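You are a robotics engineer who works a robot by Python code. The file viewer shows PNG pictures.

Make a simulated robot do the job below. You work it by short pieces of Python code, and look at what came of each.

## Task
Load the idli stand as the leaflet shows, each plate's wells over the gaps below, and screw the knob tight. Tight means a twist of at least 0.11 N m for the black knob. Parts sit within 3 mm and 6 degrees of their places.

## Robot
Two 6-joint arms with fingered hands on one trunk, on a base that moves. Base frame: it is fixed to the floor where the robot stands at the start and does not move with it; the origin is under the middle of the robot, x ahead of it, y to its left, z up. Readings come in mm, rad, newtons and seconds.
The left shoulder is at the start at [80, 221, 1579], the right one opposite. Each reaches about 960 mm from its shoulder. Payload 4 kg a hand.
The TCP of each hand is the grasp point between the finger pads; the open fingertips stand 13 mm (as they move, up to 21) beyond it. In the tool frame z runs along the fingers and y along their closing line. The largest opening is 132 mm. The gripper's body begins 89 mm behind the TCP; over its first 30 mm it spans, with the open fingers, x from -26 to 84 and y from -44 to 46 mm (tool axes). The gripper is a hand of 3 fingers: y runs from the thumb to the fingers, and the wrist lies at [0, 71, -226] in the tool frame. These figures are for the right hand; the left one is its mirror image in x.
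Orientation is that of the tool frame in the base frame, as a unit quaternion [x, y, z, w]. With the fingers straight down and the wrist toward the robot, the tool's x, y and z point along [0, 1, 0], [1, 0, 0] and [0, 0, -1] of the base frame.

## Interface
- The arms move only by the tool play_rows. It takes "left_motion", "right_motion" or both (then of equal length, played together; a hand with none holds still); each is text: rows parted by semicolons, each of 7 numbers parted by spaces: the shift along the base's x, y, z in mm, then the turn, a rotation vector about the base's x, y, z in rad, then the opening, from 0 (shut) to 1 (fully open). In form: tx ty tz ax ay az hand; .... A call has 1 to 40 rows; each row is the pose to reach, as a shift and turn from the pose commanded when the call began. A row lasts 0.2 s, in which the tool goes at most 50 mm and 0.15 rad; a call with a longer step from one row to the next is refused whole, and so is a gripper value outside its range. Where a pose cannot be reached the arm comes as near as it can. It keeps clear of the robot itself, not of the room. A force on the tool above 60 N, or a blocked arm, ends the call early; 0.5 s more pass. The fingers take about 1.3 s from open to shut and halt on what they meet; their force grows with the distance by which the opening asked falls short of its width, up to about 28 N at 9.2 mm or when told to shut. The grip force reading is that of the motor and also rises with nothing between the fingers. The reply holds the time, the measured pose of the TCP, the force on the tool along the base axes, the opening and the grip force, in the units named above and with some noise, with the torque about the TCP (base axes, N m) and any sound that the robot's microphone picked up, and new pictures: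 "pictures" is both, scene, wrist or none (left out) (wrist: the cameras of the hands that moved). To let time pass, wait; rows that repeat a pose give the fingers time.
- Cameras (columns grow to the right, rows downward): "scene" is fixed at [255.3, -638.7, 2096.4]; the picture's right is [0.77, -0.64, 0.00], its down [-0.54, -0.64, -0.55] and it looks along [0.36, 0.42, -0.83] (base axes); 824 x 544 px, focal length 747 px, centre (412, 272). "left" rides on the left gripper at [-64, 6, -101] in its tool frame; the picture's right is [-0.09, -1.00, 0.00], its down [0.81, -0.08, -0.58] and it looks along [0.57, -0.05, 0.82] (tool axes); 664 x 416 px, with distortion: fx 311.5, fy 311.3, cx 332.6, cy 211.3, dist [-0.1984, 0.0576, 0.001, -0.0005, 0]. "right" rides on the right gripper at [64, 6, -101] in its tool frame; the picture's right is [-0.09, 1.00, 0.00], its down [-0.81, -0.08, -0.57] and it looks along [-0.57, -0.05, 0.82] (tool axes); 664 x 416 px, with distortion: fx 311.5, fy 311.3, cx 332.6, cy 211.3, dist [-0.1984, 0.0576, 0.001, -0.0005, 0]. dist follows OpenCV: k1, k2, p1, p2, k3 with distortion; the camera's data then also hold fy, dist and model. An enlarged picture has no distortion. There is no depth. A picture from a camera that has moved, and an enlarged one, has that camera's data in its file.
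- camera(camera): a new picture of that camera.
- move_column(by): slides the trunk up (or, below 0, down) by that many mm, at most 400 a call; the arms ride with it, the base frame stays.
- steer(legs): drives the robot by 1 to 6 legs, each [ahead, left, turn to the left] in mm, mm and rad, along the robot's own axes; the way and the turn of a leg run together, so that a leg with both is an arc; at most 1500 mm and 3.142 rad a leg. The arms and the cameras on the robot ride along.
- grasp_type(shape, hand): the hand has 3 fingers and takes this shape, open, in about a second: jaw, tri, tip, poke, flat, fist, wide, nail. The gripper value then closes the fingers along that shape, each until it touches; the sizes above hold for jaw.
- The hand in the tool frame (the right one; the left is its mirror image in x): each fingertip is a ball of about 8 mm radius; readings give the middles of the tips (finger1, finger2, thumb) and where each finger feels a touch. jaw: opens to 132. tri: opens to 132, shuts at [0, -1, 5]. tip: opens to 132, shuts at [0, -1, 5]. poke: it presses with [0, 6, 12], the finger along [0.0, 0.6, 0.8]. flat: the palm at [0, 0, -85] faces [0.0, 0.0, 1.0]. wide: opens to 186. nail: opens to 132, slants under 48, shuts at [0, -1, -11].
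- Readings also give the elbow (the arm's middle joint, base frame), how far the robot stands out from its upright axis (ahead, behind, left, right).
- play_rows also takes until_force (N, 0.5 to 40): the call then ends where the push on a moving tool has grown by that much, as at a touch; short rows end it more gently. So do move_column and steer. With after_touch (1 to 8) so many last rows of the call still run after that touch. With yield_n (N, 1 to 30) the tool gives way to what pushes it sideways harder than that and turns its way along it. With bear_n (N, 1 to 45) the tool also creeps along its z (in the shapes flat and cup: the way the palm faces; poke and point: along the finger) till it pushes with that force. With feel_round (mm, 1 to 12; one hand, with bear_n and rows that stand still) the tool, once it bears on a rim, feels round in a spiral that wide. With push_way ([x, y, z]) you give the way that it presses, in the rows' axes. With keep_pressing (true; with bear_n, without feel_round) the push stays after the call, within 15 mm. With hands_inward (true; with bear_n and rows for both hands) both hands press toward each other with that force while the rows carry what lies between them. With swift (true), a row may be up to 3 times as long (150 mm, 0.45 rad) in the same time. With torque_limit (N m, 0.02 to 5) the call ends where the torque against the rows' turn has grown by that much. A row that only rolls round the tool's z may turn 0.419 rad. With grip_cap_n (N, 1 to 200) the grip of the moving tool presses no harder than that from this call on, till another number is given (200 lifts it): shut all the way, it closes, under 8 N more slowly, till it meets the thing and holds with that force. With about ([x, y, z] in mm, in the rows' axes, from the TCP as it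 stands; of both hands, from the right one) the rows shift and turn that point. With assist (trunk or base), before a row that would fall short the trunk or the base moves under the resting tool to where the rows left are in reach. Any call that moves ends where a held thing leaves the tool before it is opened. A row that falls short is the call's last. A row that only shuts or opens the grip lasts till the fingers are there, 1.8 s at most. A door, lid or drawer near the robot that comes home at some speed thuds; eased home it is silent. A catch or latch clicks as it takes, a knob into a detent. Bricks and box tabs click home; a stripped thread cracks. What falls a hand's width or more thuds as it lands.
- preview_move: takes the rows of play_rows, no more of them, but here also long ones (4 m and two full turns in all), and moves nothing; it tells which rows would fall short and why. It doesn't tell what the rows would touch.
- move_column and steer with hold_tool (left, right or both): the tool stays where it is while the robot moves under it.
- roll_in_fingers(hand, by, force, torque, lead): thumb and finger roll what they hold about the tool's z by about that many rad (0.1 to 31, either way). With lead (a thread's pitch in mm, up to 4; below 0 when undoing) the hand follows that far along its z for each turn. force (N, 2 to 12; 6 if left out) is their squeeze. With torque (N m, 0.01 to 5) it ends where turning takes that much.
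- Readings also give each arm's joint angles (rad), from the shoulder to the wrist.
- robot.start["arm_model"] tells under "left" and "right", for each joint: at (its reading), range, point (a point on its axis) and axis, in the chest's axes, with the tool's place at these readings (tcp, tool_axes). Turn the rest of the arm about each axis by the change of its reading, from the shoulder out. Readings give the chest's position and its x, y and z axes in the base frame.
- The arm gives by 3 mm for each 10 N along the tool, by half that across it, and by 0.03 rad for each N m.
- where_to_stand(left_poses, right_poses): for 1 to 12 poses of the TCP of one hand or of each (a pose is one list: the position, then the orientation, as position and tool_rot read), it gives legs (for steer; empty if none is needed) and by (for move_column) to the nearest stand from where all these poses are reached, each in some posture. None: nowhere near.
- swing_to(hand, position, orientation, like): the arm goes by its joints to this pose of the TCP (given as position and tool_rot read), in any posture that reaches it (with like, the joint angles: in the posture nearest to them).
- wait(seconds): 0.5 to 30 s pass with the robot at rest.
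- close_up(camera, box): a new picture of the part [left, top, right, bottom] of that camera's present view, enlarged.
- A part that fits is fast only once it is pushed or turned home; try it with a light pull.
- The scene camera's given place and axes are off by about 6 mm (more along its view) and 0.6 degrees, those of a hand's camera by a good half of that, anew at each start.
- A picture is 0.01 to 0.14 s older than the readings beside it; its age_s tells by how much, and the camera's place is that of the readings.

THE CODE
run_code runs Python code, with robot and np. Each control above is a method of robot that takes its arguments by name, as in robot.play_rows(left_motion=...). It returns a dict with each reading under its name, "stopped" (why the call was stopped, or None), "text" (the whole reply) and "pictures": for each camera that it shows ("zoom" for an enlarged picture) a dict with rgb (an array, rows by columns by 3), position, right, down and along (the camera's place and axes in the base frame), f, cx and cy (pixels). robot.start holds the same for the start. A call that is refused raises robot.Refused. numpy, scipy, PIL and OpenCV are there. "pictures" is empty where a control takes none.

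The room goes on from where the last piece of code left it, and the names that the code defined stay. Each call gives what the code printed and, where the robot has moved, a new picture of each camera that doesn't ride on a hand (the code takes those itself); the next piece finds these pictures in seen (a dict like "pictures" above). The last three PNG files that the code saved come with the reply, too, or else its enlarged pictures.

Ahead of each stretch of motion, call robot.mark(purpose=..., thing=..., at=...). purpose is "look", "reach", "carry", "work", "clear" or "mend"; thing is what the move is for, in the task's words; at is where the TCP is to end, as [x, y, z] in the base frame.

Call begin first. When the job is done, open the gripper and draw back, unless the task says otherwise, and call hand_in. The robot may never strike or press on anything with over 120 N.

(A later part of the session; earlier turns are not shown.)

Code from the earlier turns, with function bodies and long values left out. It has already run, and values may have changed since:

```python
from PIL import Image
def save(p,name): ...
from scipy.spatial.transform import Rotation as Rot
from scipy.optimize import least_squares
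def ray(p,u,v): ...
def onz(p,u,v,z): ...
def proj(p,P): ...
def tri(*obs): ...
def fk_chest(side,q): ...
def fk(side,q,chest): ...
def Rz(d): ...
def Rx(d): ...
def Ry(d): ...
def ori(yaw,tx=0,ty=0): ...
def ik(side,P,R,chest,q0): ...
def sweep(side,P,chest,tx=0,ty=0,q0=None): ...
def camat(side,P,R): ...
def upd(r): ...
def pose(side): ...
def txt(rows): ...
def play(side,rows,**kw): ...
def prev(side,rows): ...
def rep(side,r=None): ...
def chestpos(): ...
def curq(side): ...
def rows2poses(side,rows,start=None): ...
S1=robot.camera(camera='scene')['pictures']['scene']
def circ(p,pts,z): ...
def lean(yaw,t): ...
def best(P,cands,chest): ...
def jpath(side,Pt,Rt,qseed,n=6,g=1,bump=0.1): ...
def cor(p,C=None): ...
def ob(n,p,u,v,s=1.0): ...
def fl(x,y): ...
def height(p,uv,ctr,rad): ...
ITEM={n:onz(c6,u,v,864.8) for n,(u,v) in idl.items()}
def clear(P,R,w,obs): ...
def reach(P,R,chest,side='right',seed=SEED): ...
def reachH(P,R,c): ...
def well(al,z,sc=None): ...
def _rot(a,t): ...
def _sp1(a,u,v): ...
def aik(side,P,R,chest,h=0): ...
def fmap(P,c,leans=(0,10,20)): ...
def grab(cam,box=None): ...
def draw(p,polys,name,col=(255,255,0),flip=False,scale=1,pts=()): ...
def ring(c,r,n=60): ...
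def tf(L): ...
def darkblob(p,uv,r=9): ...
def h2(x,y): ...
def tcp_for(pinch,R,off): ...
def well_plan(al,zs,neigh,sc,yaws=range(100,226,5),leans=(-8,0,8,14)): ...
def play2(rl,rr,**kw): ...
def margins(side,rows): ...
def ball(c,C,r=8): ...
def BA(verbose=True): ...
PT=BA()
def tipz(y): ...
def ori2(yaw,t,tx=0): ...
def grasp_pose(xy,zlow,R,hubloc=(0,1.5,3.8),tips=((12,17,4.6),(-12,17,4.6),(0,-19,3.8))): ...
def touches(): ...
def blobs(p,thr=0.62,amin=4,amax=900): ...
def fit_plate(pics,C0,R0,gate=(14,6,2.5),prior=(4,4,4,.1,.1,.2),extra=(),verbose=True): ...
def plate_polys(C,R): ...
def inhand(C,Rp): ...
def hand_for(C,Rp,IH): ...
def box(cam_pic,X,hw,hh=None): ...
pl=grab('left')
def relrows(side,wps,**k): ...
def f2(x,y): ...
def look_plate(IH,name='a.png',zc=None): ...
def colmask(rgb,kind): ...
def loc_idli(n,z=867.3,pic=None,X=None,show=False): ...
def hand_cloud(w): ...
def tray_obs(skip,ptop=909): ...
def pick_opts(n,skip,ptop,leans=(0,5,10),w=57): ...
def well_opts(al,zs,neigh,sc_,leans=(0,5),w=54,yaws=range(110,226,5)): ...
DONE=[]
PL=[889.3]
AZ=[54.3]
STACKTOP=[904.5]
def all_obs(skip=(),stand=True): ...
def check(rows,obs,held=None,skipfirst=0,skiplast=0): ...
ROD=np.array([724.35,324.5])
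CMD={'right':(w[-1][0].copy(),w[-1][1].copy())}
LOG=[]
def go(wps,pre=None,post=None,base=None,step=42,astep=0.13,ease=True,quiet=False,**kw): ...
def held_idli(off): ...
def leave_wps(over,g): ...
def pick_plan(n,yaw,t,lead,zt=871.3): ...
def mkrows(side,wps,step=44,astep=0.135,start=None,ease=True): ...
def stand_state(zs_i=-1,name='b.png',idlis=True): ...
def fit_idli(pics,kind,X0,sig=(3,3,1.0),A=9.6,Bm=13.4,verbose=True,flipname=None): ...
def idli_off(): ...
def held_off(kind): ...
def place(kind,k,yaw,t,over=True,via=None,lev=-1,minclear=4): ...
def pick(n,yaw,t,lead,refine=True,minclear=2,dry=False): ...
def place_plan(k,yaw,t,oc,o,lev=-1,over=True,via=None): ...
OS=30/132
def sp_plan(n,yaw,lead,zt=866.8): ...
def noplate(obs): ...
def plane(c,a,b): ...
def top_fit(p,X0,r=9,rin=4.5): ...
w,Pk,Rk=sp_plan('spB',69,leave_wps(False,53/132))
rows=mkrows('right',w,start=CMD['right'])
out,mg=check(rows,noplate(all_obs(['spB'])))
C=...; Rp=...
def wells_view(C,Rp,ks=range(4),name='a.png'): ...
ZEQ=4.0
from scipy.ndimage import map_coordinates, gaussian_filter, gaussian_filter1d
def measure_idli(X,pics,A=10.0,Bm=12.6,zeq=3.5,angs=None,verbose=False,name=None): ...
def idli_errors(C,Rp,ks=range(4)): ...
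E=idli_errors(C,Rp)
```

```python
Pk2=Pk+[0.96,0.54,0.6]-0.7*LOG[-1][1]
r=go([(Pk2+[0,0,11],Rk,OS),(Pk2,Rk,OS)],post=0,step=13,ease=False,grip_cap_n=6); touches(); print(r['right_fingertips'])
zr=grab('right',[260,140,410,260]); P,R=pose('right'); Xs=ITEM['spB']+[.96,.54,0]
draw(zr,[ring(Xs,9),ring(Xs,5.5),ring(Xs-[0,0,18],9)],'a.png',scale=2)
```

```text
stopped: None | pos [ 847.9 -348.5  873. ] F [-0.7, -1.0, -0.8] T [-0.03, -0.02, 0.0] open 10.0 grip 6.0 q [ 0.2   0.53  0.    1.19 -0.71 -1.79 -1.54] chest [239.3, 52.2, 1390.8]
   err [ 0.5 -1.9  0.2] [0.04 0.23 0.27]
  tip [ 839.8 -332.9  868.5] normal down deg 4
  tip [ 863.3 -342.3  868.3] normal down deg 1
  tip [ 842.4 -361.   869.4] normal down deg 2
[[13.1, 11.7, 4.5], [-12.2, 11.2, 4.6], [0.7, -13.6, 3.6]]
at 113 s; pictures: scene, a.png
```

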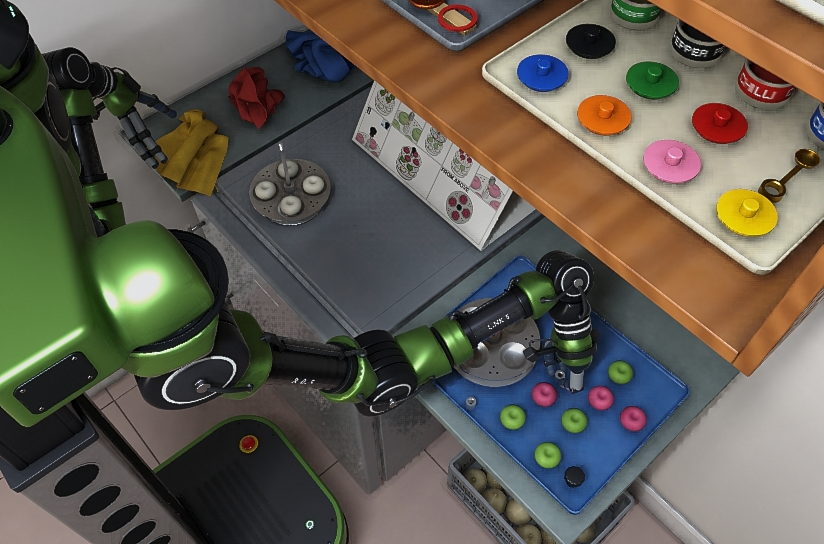

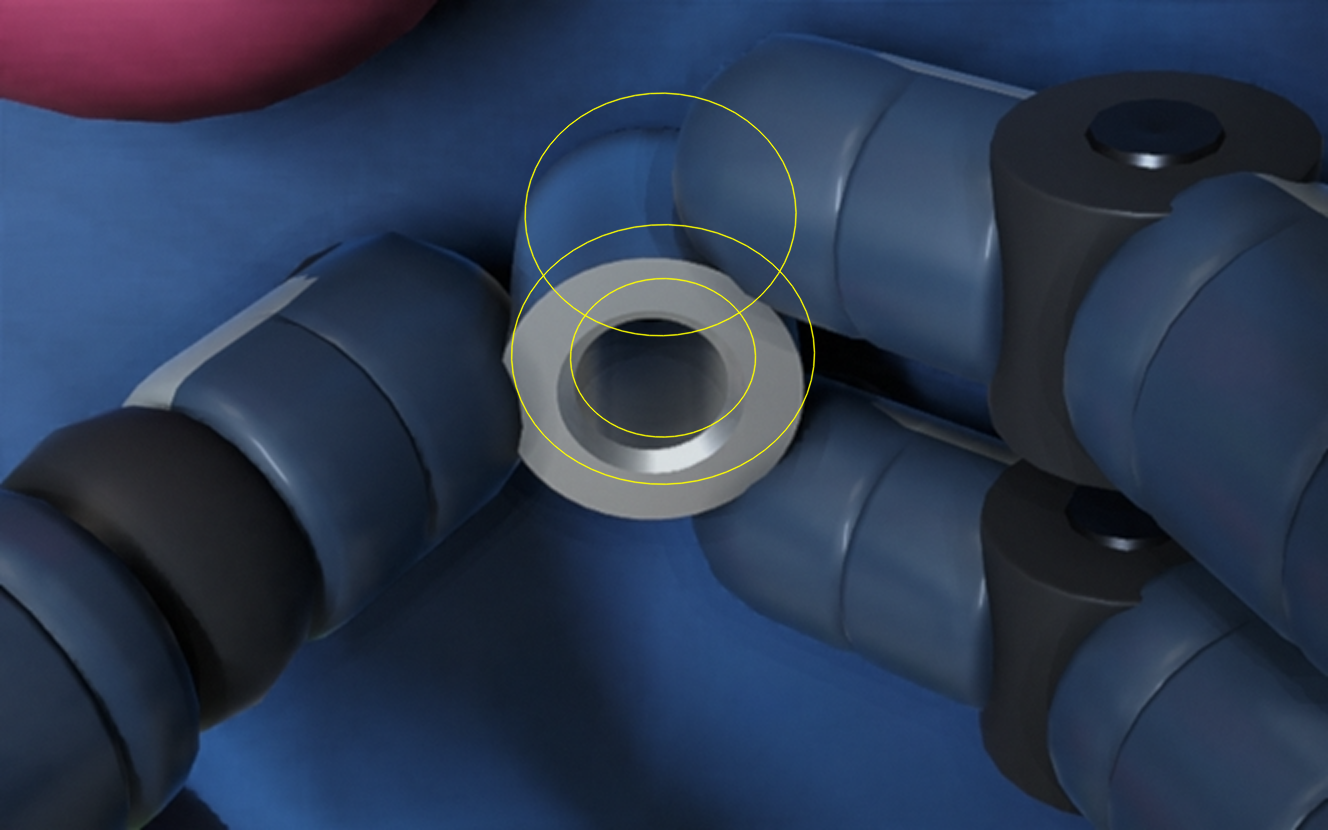

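```python
DONE.append('spB')
Xt=onz(cor(zr),*h2(652,390),872.2); so=R.T@(Xt-P); print('top centre in tool',so)
def sp_carry(so,yaw=175,gap=6):
    P0,R0=CMD['right']; y0=np.degrees(np.arctan2(R0[1,1],R0[0,1]))%360; Rw=lean(yaw,0)
    Pw=tcp_for([*ROD,1026+18.3+gap],Rw,so)
    w=[(P0+[0,0,26],R0,0),(P0+[0,5,70],Rz(8)@R0,0),([(P0[0]*2+815)/3,P0[1]+120,985],lean((y0*2+150)/3+8,0),0),([805,40,1035],lean(160,0),0),(Pw+[16,-70,14],Rw,0),(Pw+[2,-12,8],Rw,0),(Pw,Rw,0)]
    return w,Pw,Rw
w,Pw,Rw=sp_carry(so); rows=mkrows('right',w,start=CMD['right']); out,mg=check(rows,all_obs(),held=(12,np.array([so+[0,0,9]]),11))
def sp_look(so,H=18.3):
    P,R=pose('right'); T=P+R@so; B=T+R[:,2]*H
    polys=[T+ring([0,0,0],9)@R.T,B+ring([0,0,0],9)@R.T,ring([*ROD,1026],3),ring([*ROD,1020],4),ring([*ROD,1000],4)]
    pr=grab('right'); zr=grab('right',box(pr,B,75)); draw(zr,polys,'a.png',scale=2)
    zl=grab('left',box(pl,B,45)); draw(zl,polys,'b.png',scale=2,flip=True); print('bottom',B.round(2),'rod',ROD)
    return zr,zl,T,B
if min(out)>=3 and min(mg)>.03:
    robot.mark(purpose='carry',thing='spacer',at=[*Pw[:2],946])
    r=go(w,step=44,astep=.135); touches(); zr,zl,T,B=sp_look(so)
```

```text
top centre in tool [-0.148  1.897  0.798]
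24 rows; clear [12, 17, 28, 44, 51, 46, 46, 52, 70, 91, 104, 124, 151, 158, 166, 177, 140, 102, 66, 42, 27, 17, 10, 5] 
  margin [0.19, 0.16, 0.14, 0.15, 0.15, 0.15, 0.16, 0.17, 0.18, 0.19, 0.2, 0.22, 0.24, 0.26, 0.25, 0.24, 0.23, 0.24, 0.26, 0.27, 0.29, 0.3, 0.32, 0.33]
stopped: None | pos [ 726.8  324.7 1051. ] F [-0.1, 1.0, 0.3] T [0.02, 0.02, 0.02] open 9.7 grip 6.2 q [-0.97  0.76  0.    1.33 -0.6  -1.67 -2.28] chest [238.0, 54.1, 1390.1]
   err [ 0.6  0.5 -0.1] [-0.16  0.01  0.22]
  tip [ 714.   312.6 1046.5] normal down deg 7
  tip [ 716.7  337.8 1046.4] normal down deg 6
  tip [ 740.3  322.9 1047.4] normal down deg 6
bottom [ 724.92  324.95 1031.9 ] rod [724.35 324.5 ]
at 120 s; pictures: scene, a.png, b.png
```

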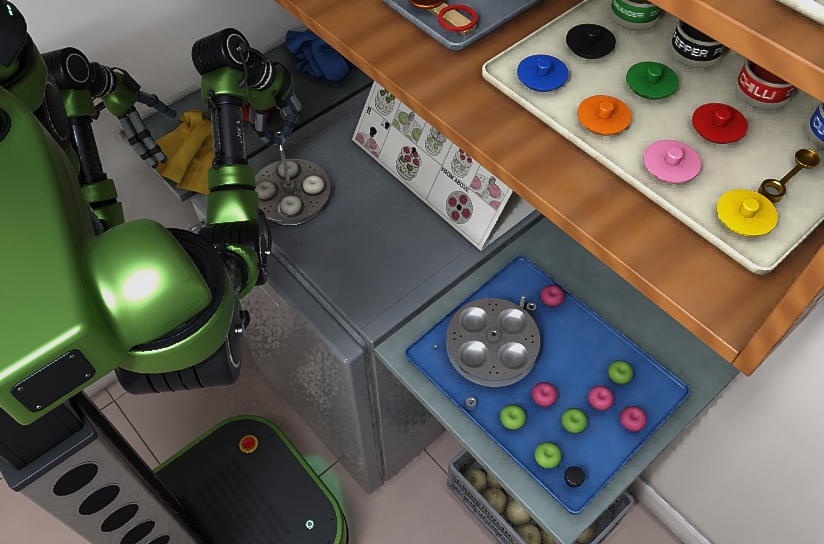

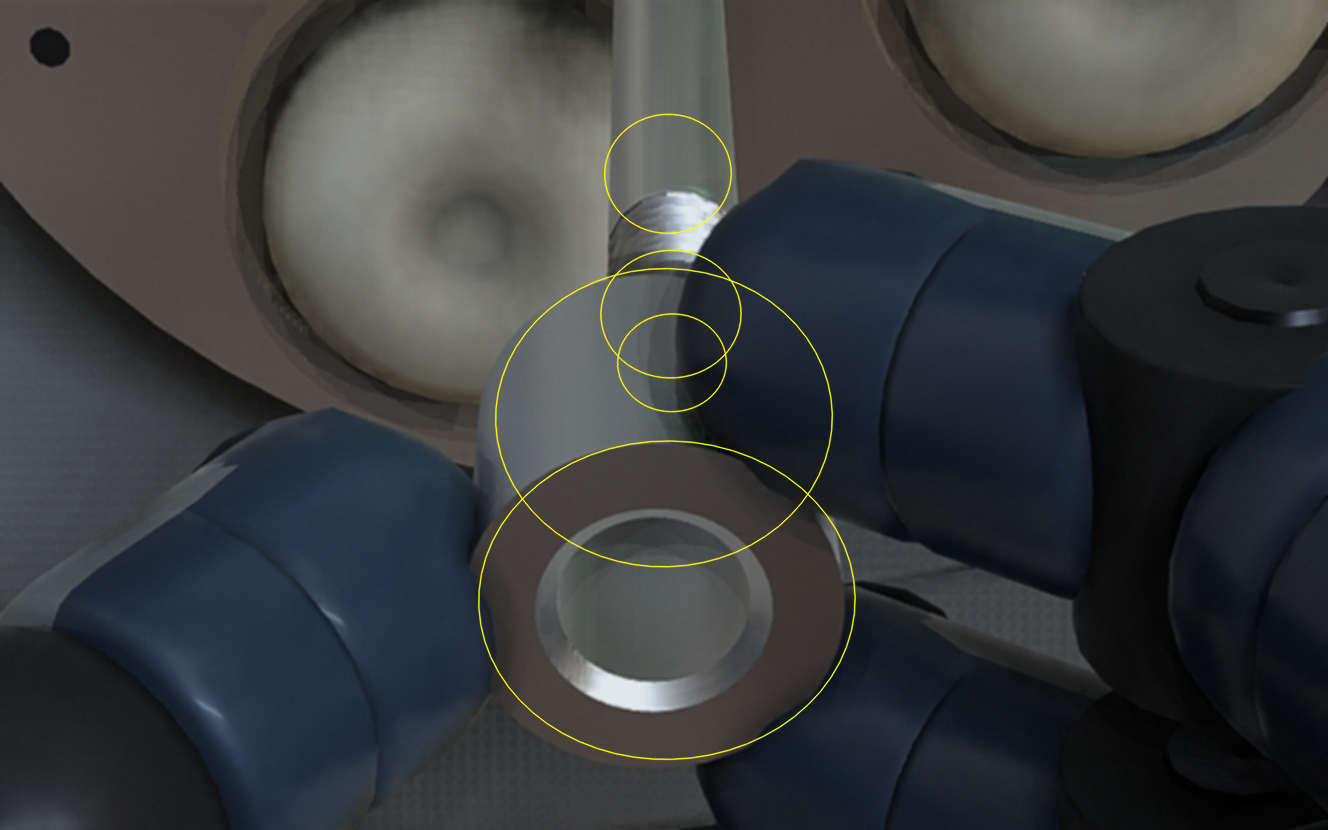

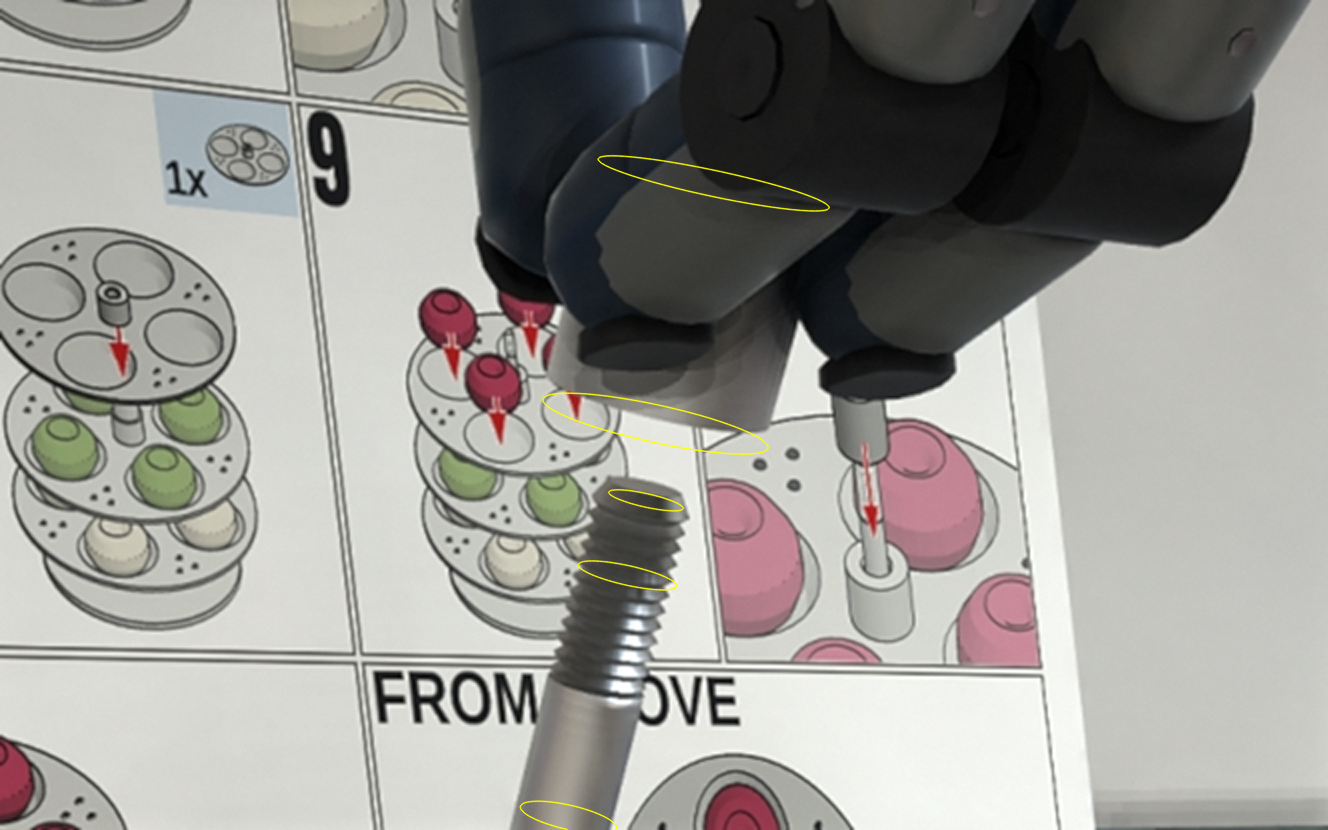

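```python
Pc=CMD['right'][0]+[-1.5,0.8,0]
rows=[[-1.5,.8,-2,0,0,0,0],[-1.5,.8,-4,0,0,0,0]]+[[-1.5,.8,-z,0,0,0,0] for z in(8,12,16,20)]
def rel(rows,**kw):
    rows=np.array(rows,float); r=play('right',rows,**kw); P0,R0=CMD['right']
    CMD['right']=pose('right') if r['stopped'] else (P0+rows[-1][:3],Rot.from_rotvec(rows[-1][3:6]).as_matrix()@R0)
    rep('right',r); return r
r=rel(rows,until_force=2.5); touches()
zr,zl,T,B=sp_look(so)
```

```text
stopped: None | pos [ 725.2  325.7 1031.1] F [-0.2, 0.6, -0.1] T [-0.01, 0.0, 0.0] open 9.7 grip 6.1 q [-0.98  0.73  0.    1.31 -0.6  -1.64 -2.25] chest [238.0, 54.2, 1390.1]
  tip [ 712.4  313.6 1026.7] normal down deg 1
  tip [ 715.1  338.8 1026.4] normal down deg 4
  tip [ 738.7  323.8 1027.5] normal down deg 5
bottom [ 723.32  325.9  1012.  ] rod [724.35 324.5 ]
at 121 s; pictures: scene, a.png, b.png
```

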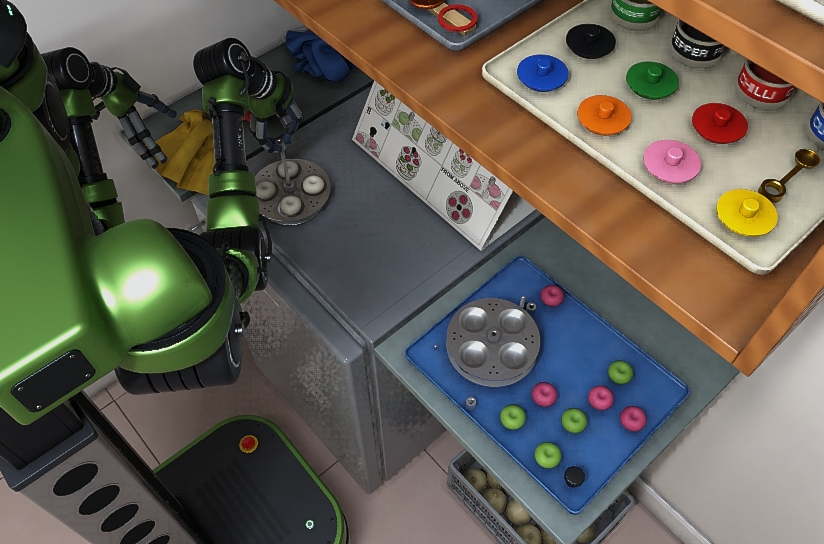

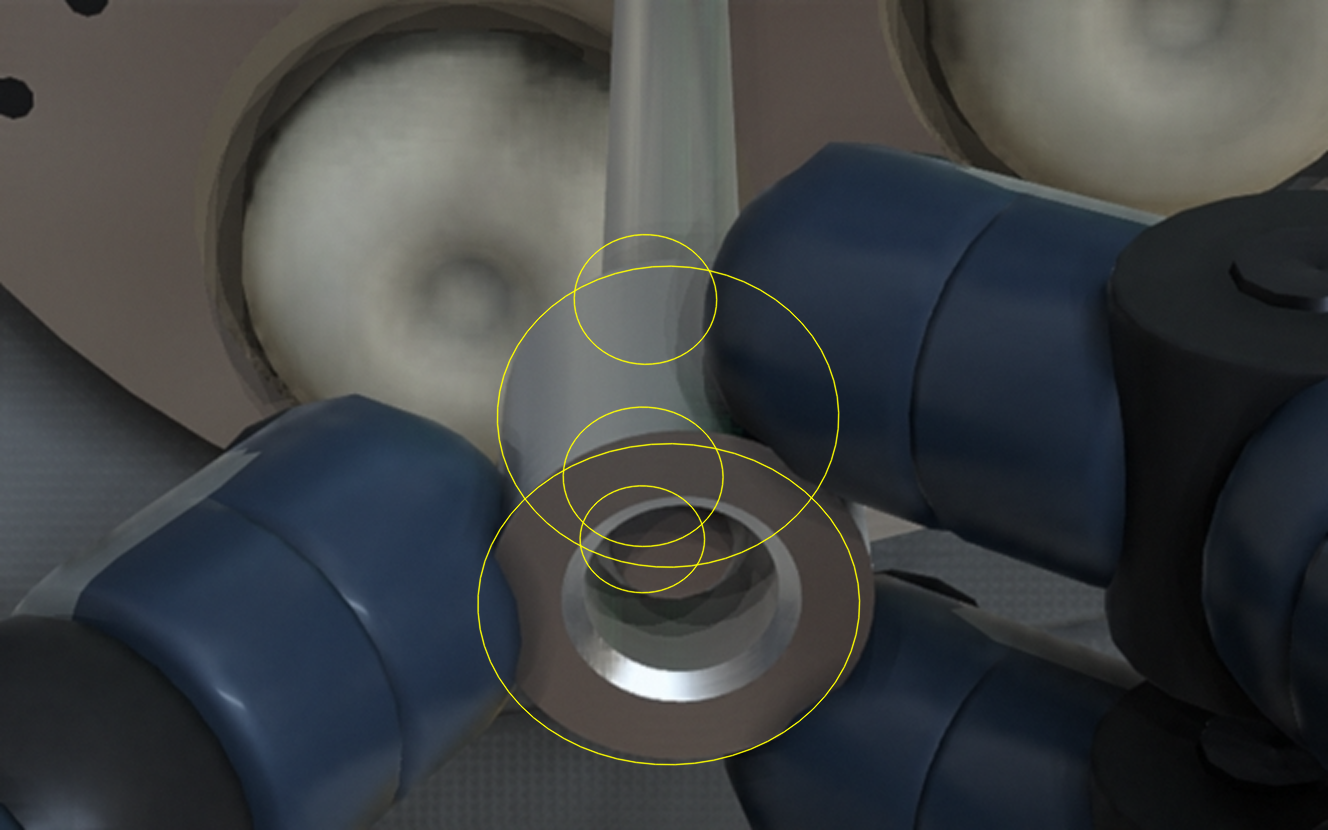

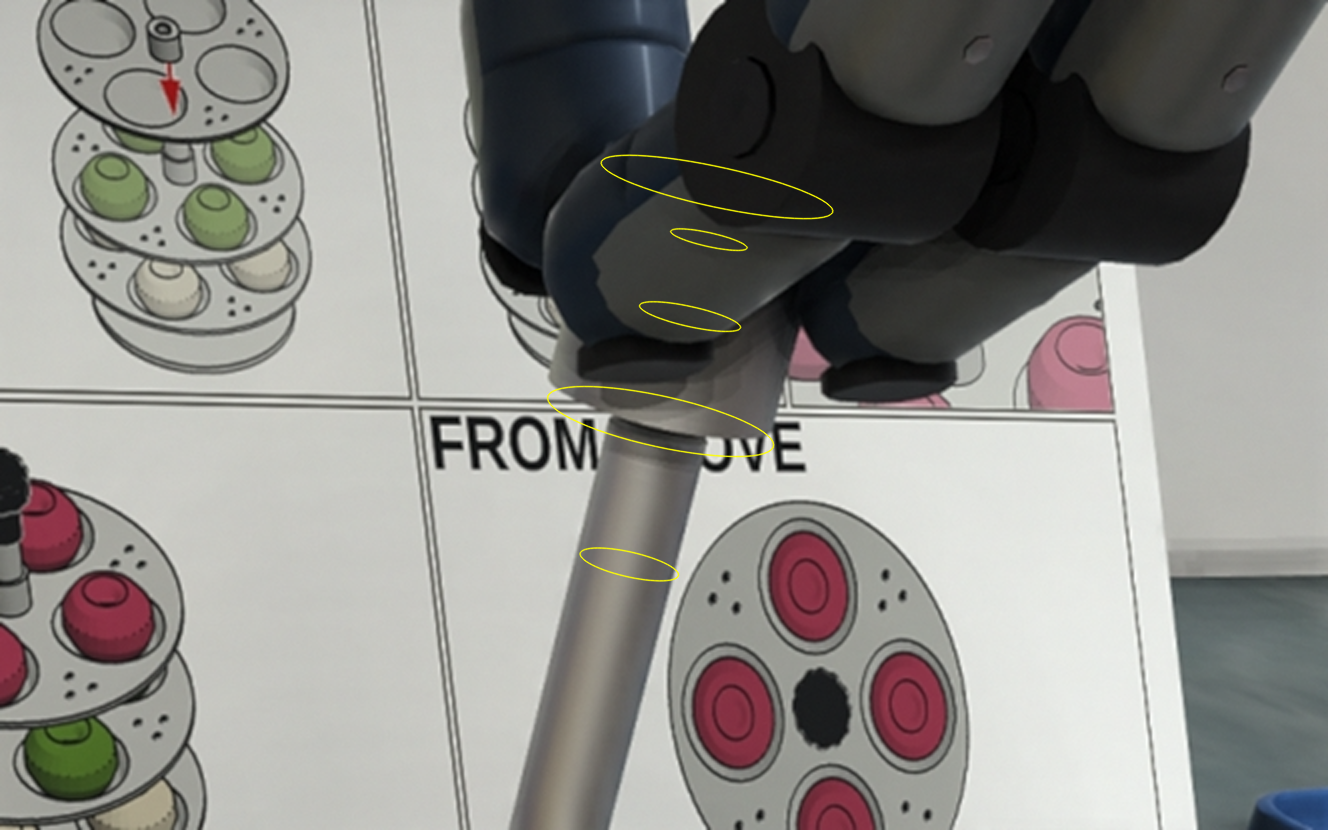

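```python
rows=[[0,0,-z,0,0,0,0] for z in list(range(5,81,5))+[83,85]]
r=rel(rows,until_force=3)
if r['right_position'][2]<952:
    r=play('right',[[0,0,0,0,0,0,34/132]]); rep('right',r); print([l for l in r['text'].split('\n') if 'sound' in l or 'hear' in l])
zl=grab('left',box(pl,[*ROD,965],110)); draw(zl,[ring([*ROD,904.7],9),ring([*ROD,923],9)],'a.png',scale=2,flip=True)
```

```text
stopped: None | pos [725.7 324.  947.9] F [1.7, 1.5, 0.4] T [0.02, 0.02, -0.01] open 10.0 grip 4.5 q [-0.97  0.66  0.    1.18 -0.6  -1.47 -2.14] chest [238.1, 54.1, 1390.1]
stopped: None | pos [725.3 323.7 947.6] F [0.5, -0.8, -0.2] T [-0.01, 0.03, 0.0] open 33.9 grip 0.1 q [-0.98  0.66  0.    1.18 -0.6  -1.48 -2.14] chest [237.9, 54.1, 1390.1]
[]
at 126 s; pictures: scene, a.png
```

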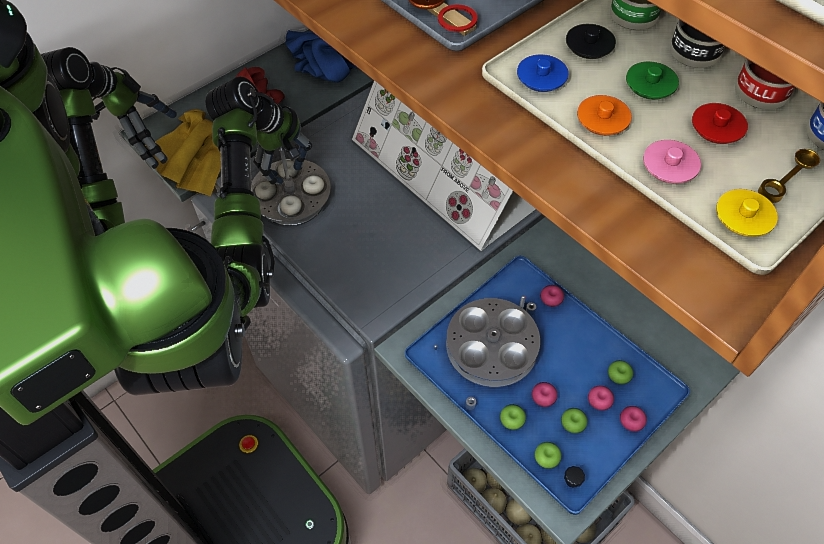

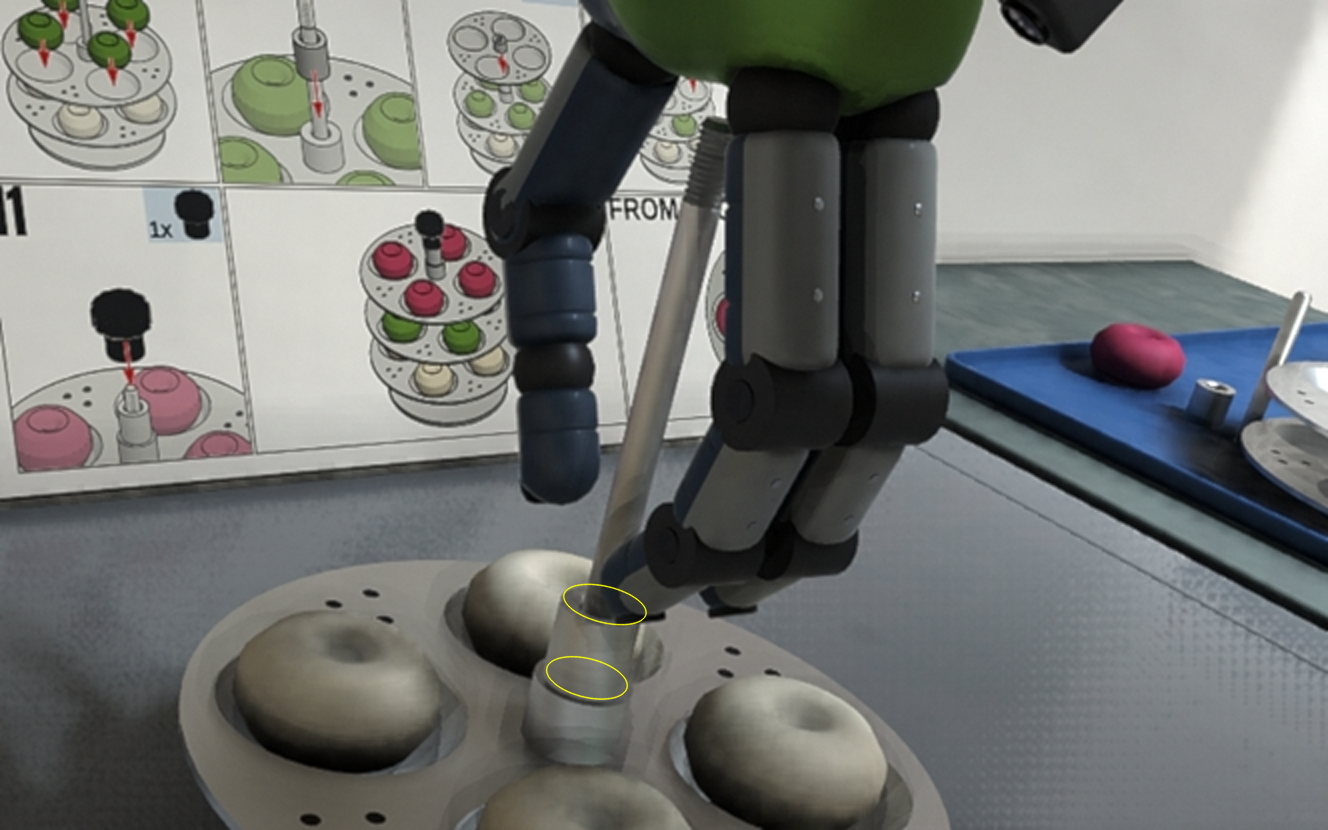

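```python
STACKTOP[0]=922.7
zl=grab('left',box(pl,[*ROD,889],100)); zs=grab('scene',box(S1,[*ROD,899],66,44))
C,Rp=fit_plate([zl,zs],np.r_[ROD,889.3],Rz(57.5),prior=(4,4,2,.05,.05,.2))
pr=grab('right'); Cr,Rr=fit_plate([pr],C,Rp,prior=(4,4,2,.01,.01,.2))
E=idli_errors(C,Rp,[1,2,3]); off2=E[1][0][:2]
Xw=(C+Rp@[-51,0,0]); Xi=Xw[:2]+off2; print(Xw,Xi)
Rw=lean(155,0); P0,R0=CMD['right']; Pn=tcp_for([*Xi,900.6],Rw,[0,1.3,4.9]); g=54/132
w=[(P0+[-1,-14,3],R0,g),(P0+[-10,-38,2],lean(166,0),g),(Pn+[0,0,26],Rw,g),(Pn,Rw,g)]
rows=mkrows('right',w,start=CMD['right'],step=20); out,mg=check(rows,[o for o in noplate(all_obs()) if np.hypot(o[0]-Xw[0],o[1]-Xw[1])>5])
draw(pr,plate_polys(C,Rp)[3:],'a.png',scale=2)
```

```text
holes [0, 1, 2, 3, 4, 5, 6, 7, 8, 9, 10, 11, 3, 4, 5, 6, 7, 8, 9, 10, 11] rms px 0.46 C [724.63 324.83 888.77] tilt [-0.12 -0.28] az 57.45
holes [0, 1, 2, 3, 4, 5, 6, 7, 8, 9, 10, 11] rms px 0.07 C [723.39 324.78 889.98] tilt [0.04 0.01] az 57.47
1 offset [ 1.16 -0.13 -0.48] |xy| 1.16 shape [ 0.3  -0.29] inl 0.7
2 offset [1.39 1.81 0.37] |xy| 2.28 shape [ 0.01 -0.3 ] inl 0.7
3 offset [ 0.25  1.21 -0.17] |xy| 1.23 shape [-0.09  0.14] inl 0.56
[697.193 281.846 888.498] [698.581 283.656]
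7 rows; clear [12, 13, 16, 19, 17, 17, 15] 
  margin [0.51, 0.45, 0.38, 0.32, 0.32, 0.34, 0.36]
at 126 s; pictures: a.png
```

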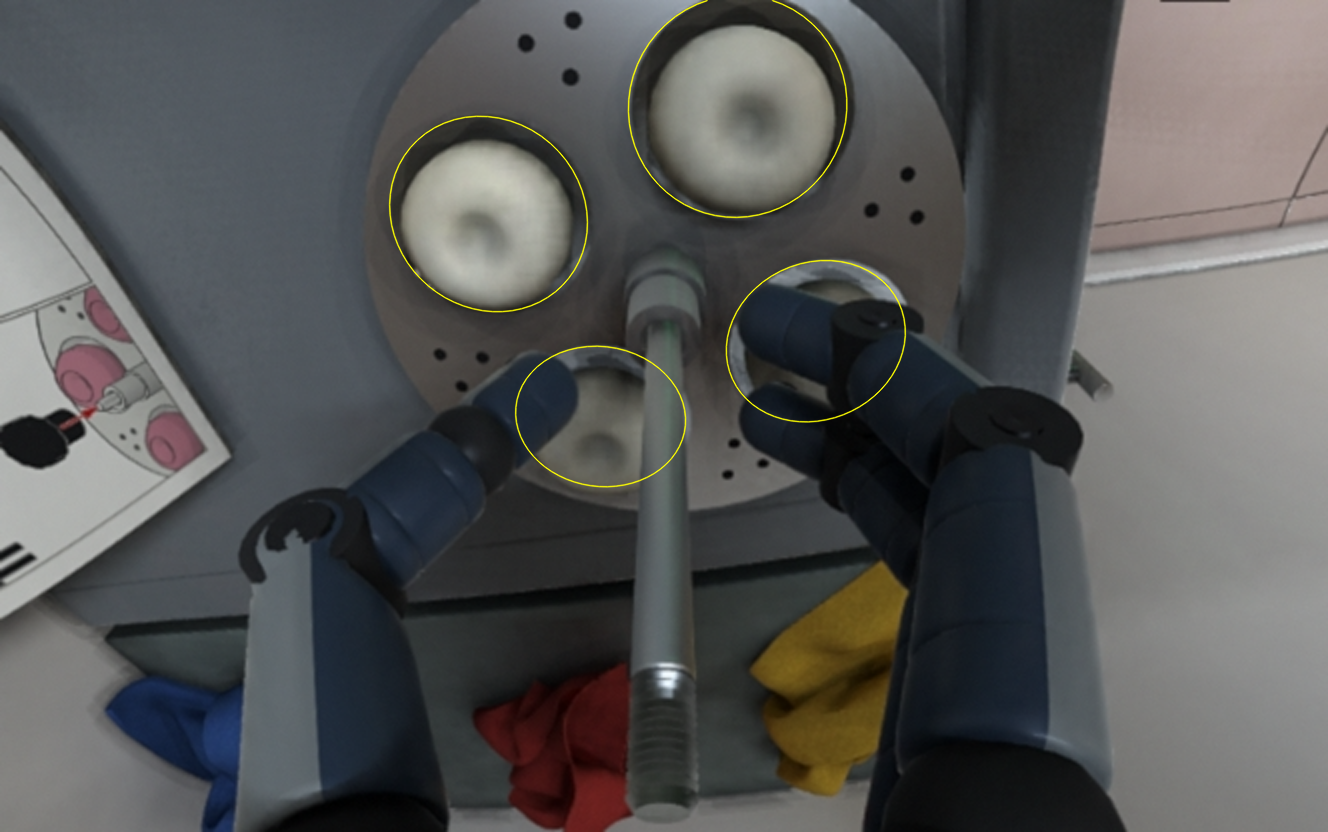

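```python
robot.mark(purpose='mend',thing='white idli',at=list(Pn))
r=go(w,step=20,post=0,grip_cap_n=2.5); touches()
def well_err_right(k,lev=-1,kind=None):
    P,R=pose('right'); pr=grab('right'); Cr,Rr=fit_plate([pr],np.r_[ROD,PL[lev]],Rz(AZ[lev]),prior=(3,3,2,.02,.02,.05),gate=(10,5,2.5))
    return Cr,Rr,pr
Cr,Rr,pr=well_err_right(2)
zl=grab('left',box(pl,[*ROD,889],100)); C,Rp=fit_plate([zl],np.r_[ROD,889.0],Rz(57.5),prior=(4,4,.5,.02,.02,.2))
Xw=Cr+Rr@[-51,0,0]; zr=grab('right',box(pr,Xw+[0,0,4],95)); x,fr,dbg=measure_idli(Xw,[zr]); print(x.round(2),fr)
draw(zr,[ring(Xw,27.5),ring(Xw+[0,0,3.5],22.6)],'a.png',pts=dbg[0][1],scale=2)
```

```text
stopped: None | pos [699.6 281.9 906.3] F [0.6, -0.8, 0.4] T [0.02, -0.02, 0.02] open 33.6 grip 2.7 q [-0.98  0.57  0.    1.22 -0.69 -1.65 -1.83] chest [237.7, 53.8, 1390.1]
   err [-0.2 -1.2  0.8] [-0.18  0.29  0.25]
  tip [673.3 281.3 900.5] normal down deg 29
  tip [681.2 303.4 900.9] normal down deg 28
  tip [723.7 271.  902.6] normal down deg 38
holes [0, 1, 2, 6, 7, 8, 9, 10, 11] rms px 0.22 C [723.93 324.21 889.32] tilt [ 0.03 -0.24] az 57.97
holes [0, 1, 2, 3, 4, 5, 9, 10, 11] rms px 0.16 C [724.25 325.4  889.41] tilt [-0.24 -0.35] az 57.81
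[ 2.23  1.47  0.08  0.09 -0.02] 0.6491228070175439
at 130 s; pictures: scene, a.png
```

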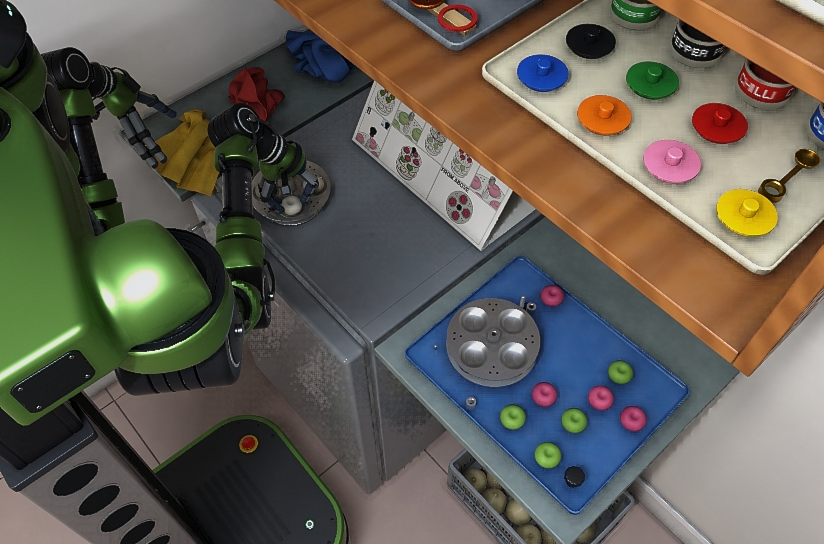

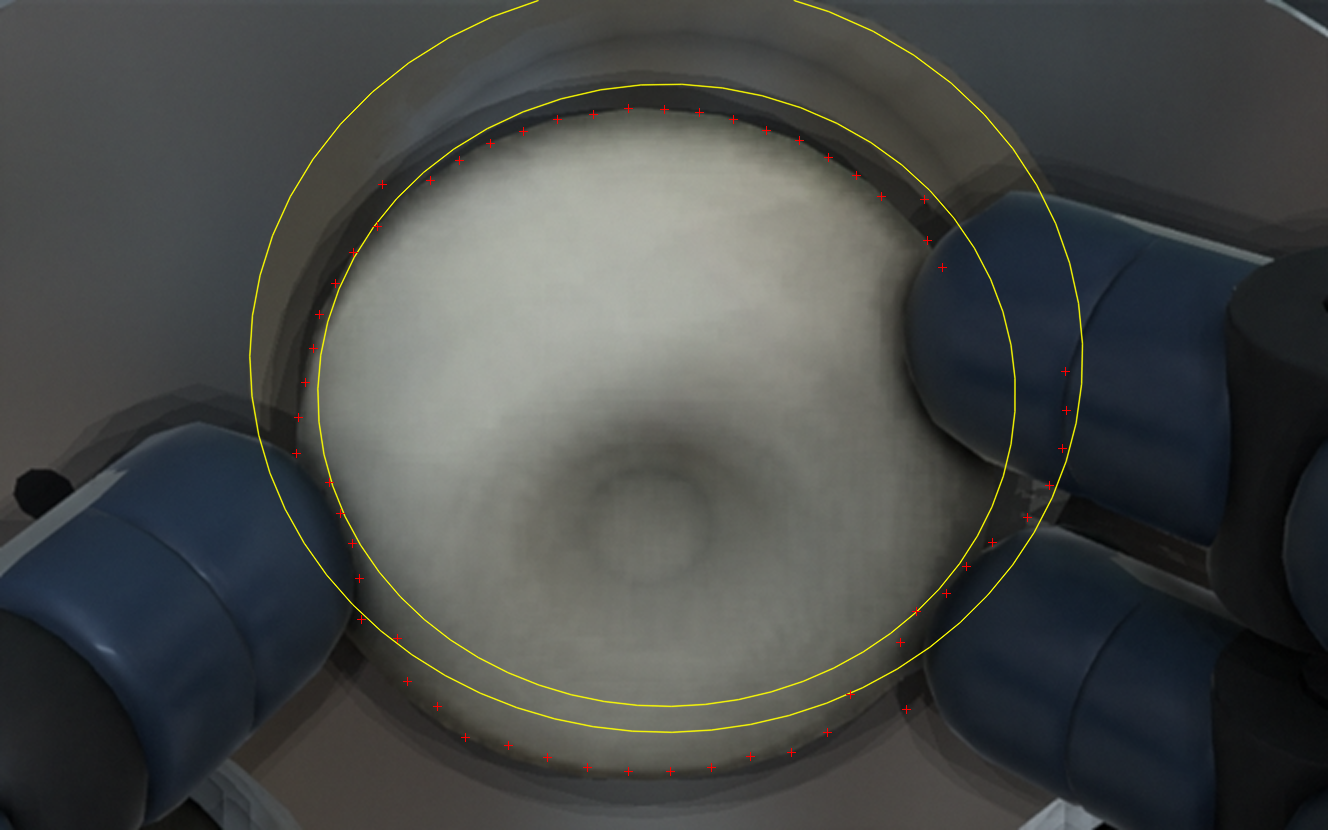

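```python
r=rel([[-1.2,-.8,1.0,0,0,0,0],[-2.4,-1.7,0.6,0,0,0,0]])
Cr,Rr,pr=well_err_right(2); Xw=Cr+Rr@[-51,0,0]; zr=grab('right',box(pr,Xw+[0,0,4],95)); x,fr,dbg=measure_idli(Xw,[zr,grab('scene',box(S1,Xw+[0,0,5],22,14.5))][:1]); print(x.round(2),fr)
if np.hypot(*x[:2])<1.3:
    r=play('right',[[0,0,0,0,0,0,53/132]])
    Cr,Rr,pr=well_err_right(2); Xw=Cr+Rr@[-51,0,0]; zr=grab('right',box(pr,Xw+[0,0,4],95)); x,fr,dbg=measure_idli(Xw,[zr]); print('released',x.round(2),fr)
draw(zr,[ring(Xw,27.5),ring(Xw+[0,0,3.5],22.6)],'a.png',pts=dbg[0][1])
zs2=grab('scene',box(S1,[797.8,-220,895],62,42)); C2,Rp2=fit_plate([zs2],np.array([797.8,-220,894.5]),Rz(2.2),prior=(3,3,.7,.02,.02,.2)); draw(zs2,plate_polys(C2,Rp2),'b.png')
```

```text
stopped: None | pos [697.7 280.7 907.4] F [-0.2, -0.3, 0.0] T [-0.02, 0.02, -0.02] open 32.3 grip 2.9 q [-0.98  0.56  0.    1.24 -0.69 -1.65 -1.84] chest [237.7, 53.8, 1390.1]
holes [0, 1, 2, 6, 7, 8, 9, 10, 11] rms px 0.18 C [721.92 323.08 890.11] tilt [-0.51 -0.63] az 58.0
[ 0.97  0.52 -0.07 -0.07  0.02] 0.5964912280701754
holes [0, 1, 2, 7, 8, 9, 10, 11] rms px 0.05 C [722.24 322.89 890.1 ] tilt [0.13 0.08] az 57.37
released [ 0.9   0.47 -0.01 -0.04 -0.09] 0.7833333333333333
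holes [0, 1, 2, 3, 4, 5, 6, 7, 8, 9, 10, 11] rms px 0.03 C [ 798.03 -219.33  894.52] tilt [-0.03 -0.12] az 1.54
at 131 s; pictures: scene, a.png, b.png
```

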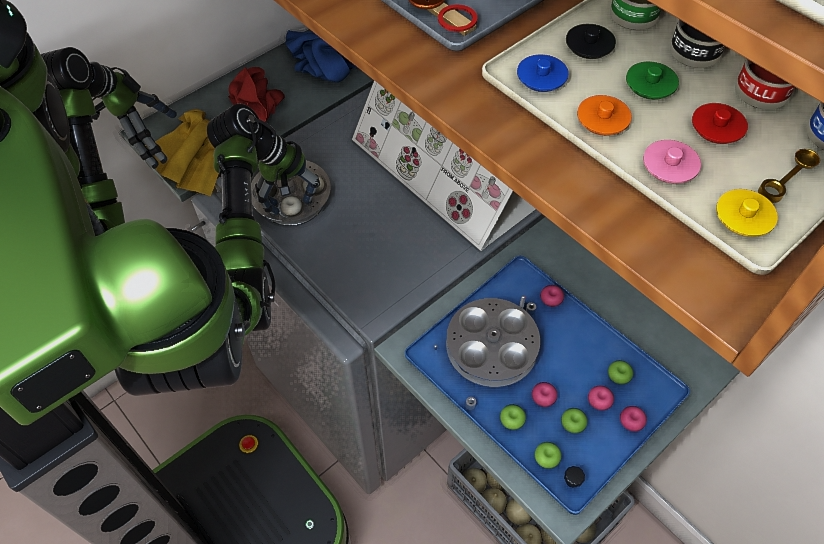

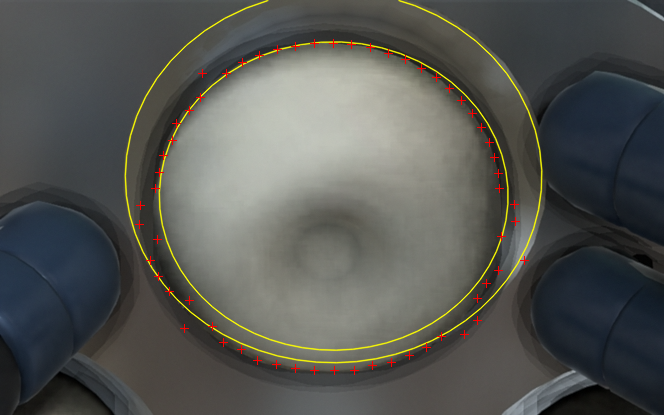

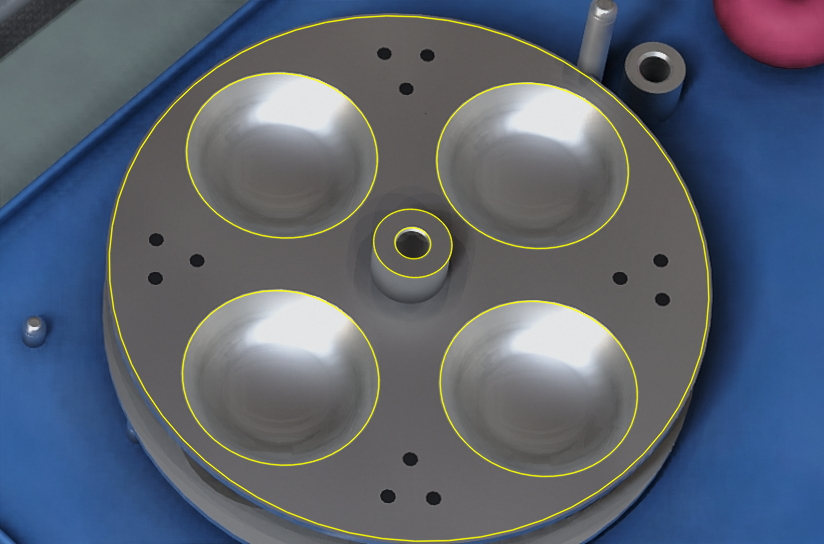

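```python
def tray_obs(skip,ptop=909):
    o=[(v[0],v[1],r_,850,z_) for n,v in ITEM.items() if n[0] in 'wgp' and n not in skip for r_,z_ in((23,871),(20,877),(15,881))]
    o+=[(v[0],v[1],9,850,873) for n,v in ITEM.items() if n[:2]=='sp' and n not in skip]
    if 'knob' not in skip: o.append((*ITEM['knob'][:2],18,850,886))
    o+=[(*PT['pinT'][:2],4,850,929)]
    if ptop: o+=[(797.8,-220,85.9,850,ptop-15),(797.8,-220,11,850,ptop)]
    return o
OH=34/132; OFFH=[0,2.0,4.8]
def hub_plan(Cp,yaw,lead):
    Rk=lean(yaw,0); Pk=tcp_for(Cp+[0,0,11.6],Rk,OFFH); z0=lead[-1][0][2]
    return list(lead)+[([800,30,max(985,min(z0,1030))],lean(158,0),40/132),(Pk+[0,70,72],Rk,OH),(Pk+[0,5,45],Rk,OH),(Pk+[0,0,22],Rk,OH),(Pk,Rk,OH)],Pk,Rk
w,Pk,Rk=hub_plan(C2,148,leave_wps(False,53/132)); rows=mkrows('right',w,start=CMD['right']); out,mg=check(rows,noplate(all_obs()))
if min(out)>=1 and min(mg)>.03:
    robot.mark(purpose='reach',thing='plate',at=list(Pk))
    r=go(w[:-1],step=44,astep=.135); print(r['right_fingertips'])
    zr=grab('right',[130,0,530,260]); C2r,Rp2r=fit_plate([zr],C2,Rp2,prior=(3,3,2,.01,.01,.1)); draw(zr,plate_polys(C2r,Rp2r),'a.png')
    C,Rp,zs,zl=stand_state(); E=idli_errors(C,Rp)
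```

```text
19 rows; clear [6, 14, 27, 43, 61, 91, 127, 135, 132, 127, 98, 79, 77, 57, 43, 27, 14, 7, 4] 
  margin [0.32, 0.28, 0.24, 0.24, 0.25, 0.28, 0.3, 0.33, 0.34, 0.34, 0.34, 0.35, 0.37, 0.33, 0.3, 0.3, 0.31, 0.32, 0.32]
stopped: None | pos [ 799.4 -220.1  933. ] F [-0.1, 0.4, 0.1] T [0.01, 0.0, -0.03] open 35.0 grip 0.0 q [ 0.04  0.18  0.    1.89 -0.33 -1.45 -2.69] chest [238.9, 53.6, 1390.5]
   err [-0.3  0.3  0.1] [ 0.04  0.16 -0.1 ]
[[12.4, 25.7, 5.4], [-12.0, 25.7, 5.4], [-0.2, -27.4, 4.0]]
holes [0, 1, 2, 5, 6, 7, 8, 9, 10, 11] rms px 0.05 C [ 798.33 -219.72  895.23] tilt [0.06 0.11] az 1.48
holes [0, 1, 2, 3, 4, 5, 6, 7, 8, 9, 10, 11, 0, 1, 2, 3, 4, 5, 6, 7, 8, 9, 10, 11] rms px 0.34 C [724.14 324.15 889.21] tilt [-0.08 -0.16] az 57.32
0 offset [ 0.6   1.34 -0.44] |xy| 1.46 shape [-0.1   0.01] inl 0.72
1 offset [ 1.05 -0.1  -0.47] |xy| 1.06 shape [ 0.09 -0.14] inl 0.84
2 offset [ 1.14  0.44 -0.18] |xy| 1.22 shape [-0.05 -0.11] inl 0.86
3 offset [ 0.35  1.22 -0.29] |xy| 1.27 shape [-0.19 -0.17] inl 0.67
at 136 s; pictures: scene, a.png, b.png
```

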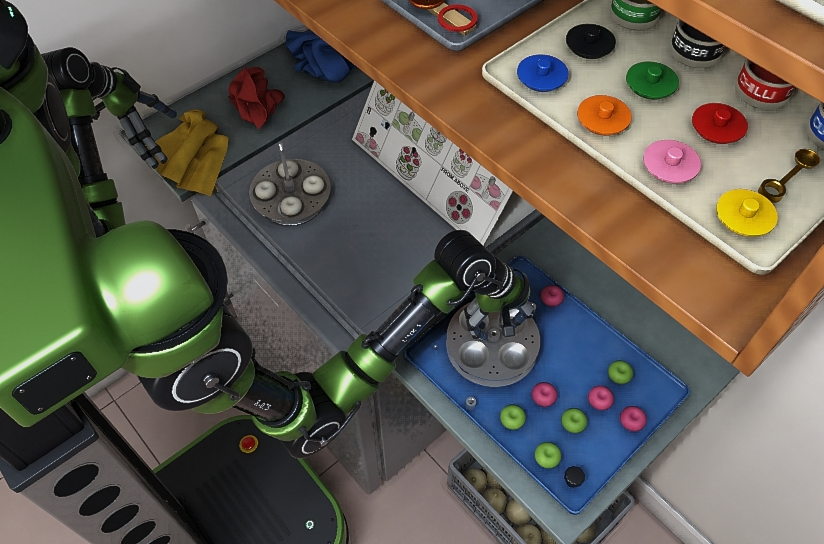

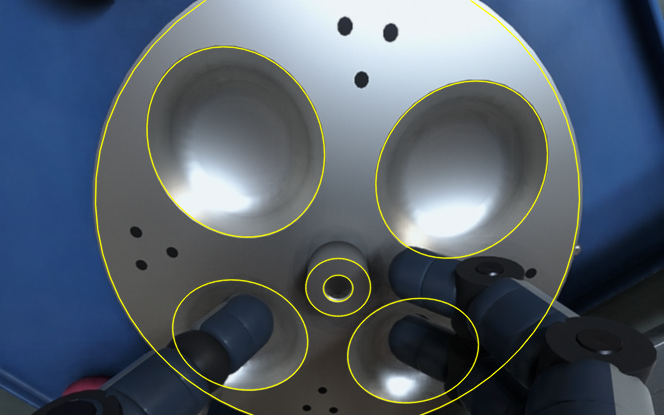

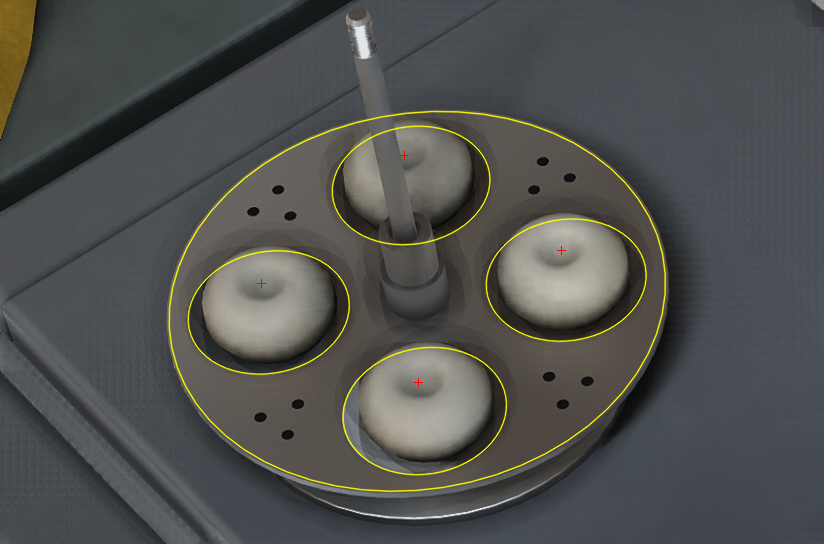

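```python
Pk2=Pk+[0.3,-0.4,0.7]
r=go([(Pk2+[0,0,10],Rk,OH),(Pk2,Rk,OH)],post=0,step=12,ease=False,grip_cap_n=14); touches(); print(r['right_fingertips'])
zr=grab('right',[130,0,530,260]); C,Rp=fit_plate([zr],C2r,Rp2r,prior=(3,3,2,.05,.05,.1),gate=(25,8,3)); IH=inhand(C,Rp); print(IH[0])
draw(zr,plate_polys(C,Rp),'a.png')
```

```text
stopped: None | pos [ 800.2 -220.6  912.6] F [-0.4, -0.8, 0.5] T [0.01, 0.0, 0.04] open 12.6 grip 10.3 q [ 0.04  0.16  0.    1.85 -0.33 -1.4  -2.67] chest [239.0, 53.5, 1390.5]
   err [0.2 0.2 1. ] [ 0.04  0.16 -0.1 ]
  tip [ 780.2 -222.7  907.6] normal down deg -9
  tip [ 793.2 -202.8  907.1] normal down deg -3
  tip [ 811.5 -227.4  908.3] normal down deg -2
[[12.4, 15.8, 5.1], [-11.4, 15.4, 5.5], [-0.3, -13.2, 4.3]]
holes [5, 6, 7, 8, 9, 10, 11] rms px 0.79 C [ 797.97 -219.73  895.14] tilt [-0.93  1.51] az -3.25
[ 0.429  2.302 17.471]
at 138 s; pictures: scene, a.png
```

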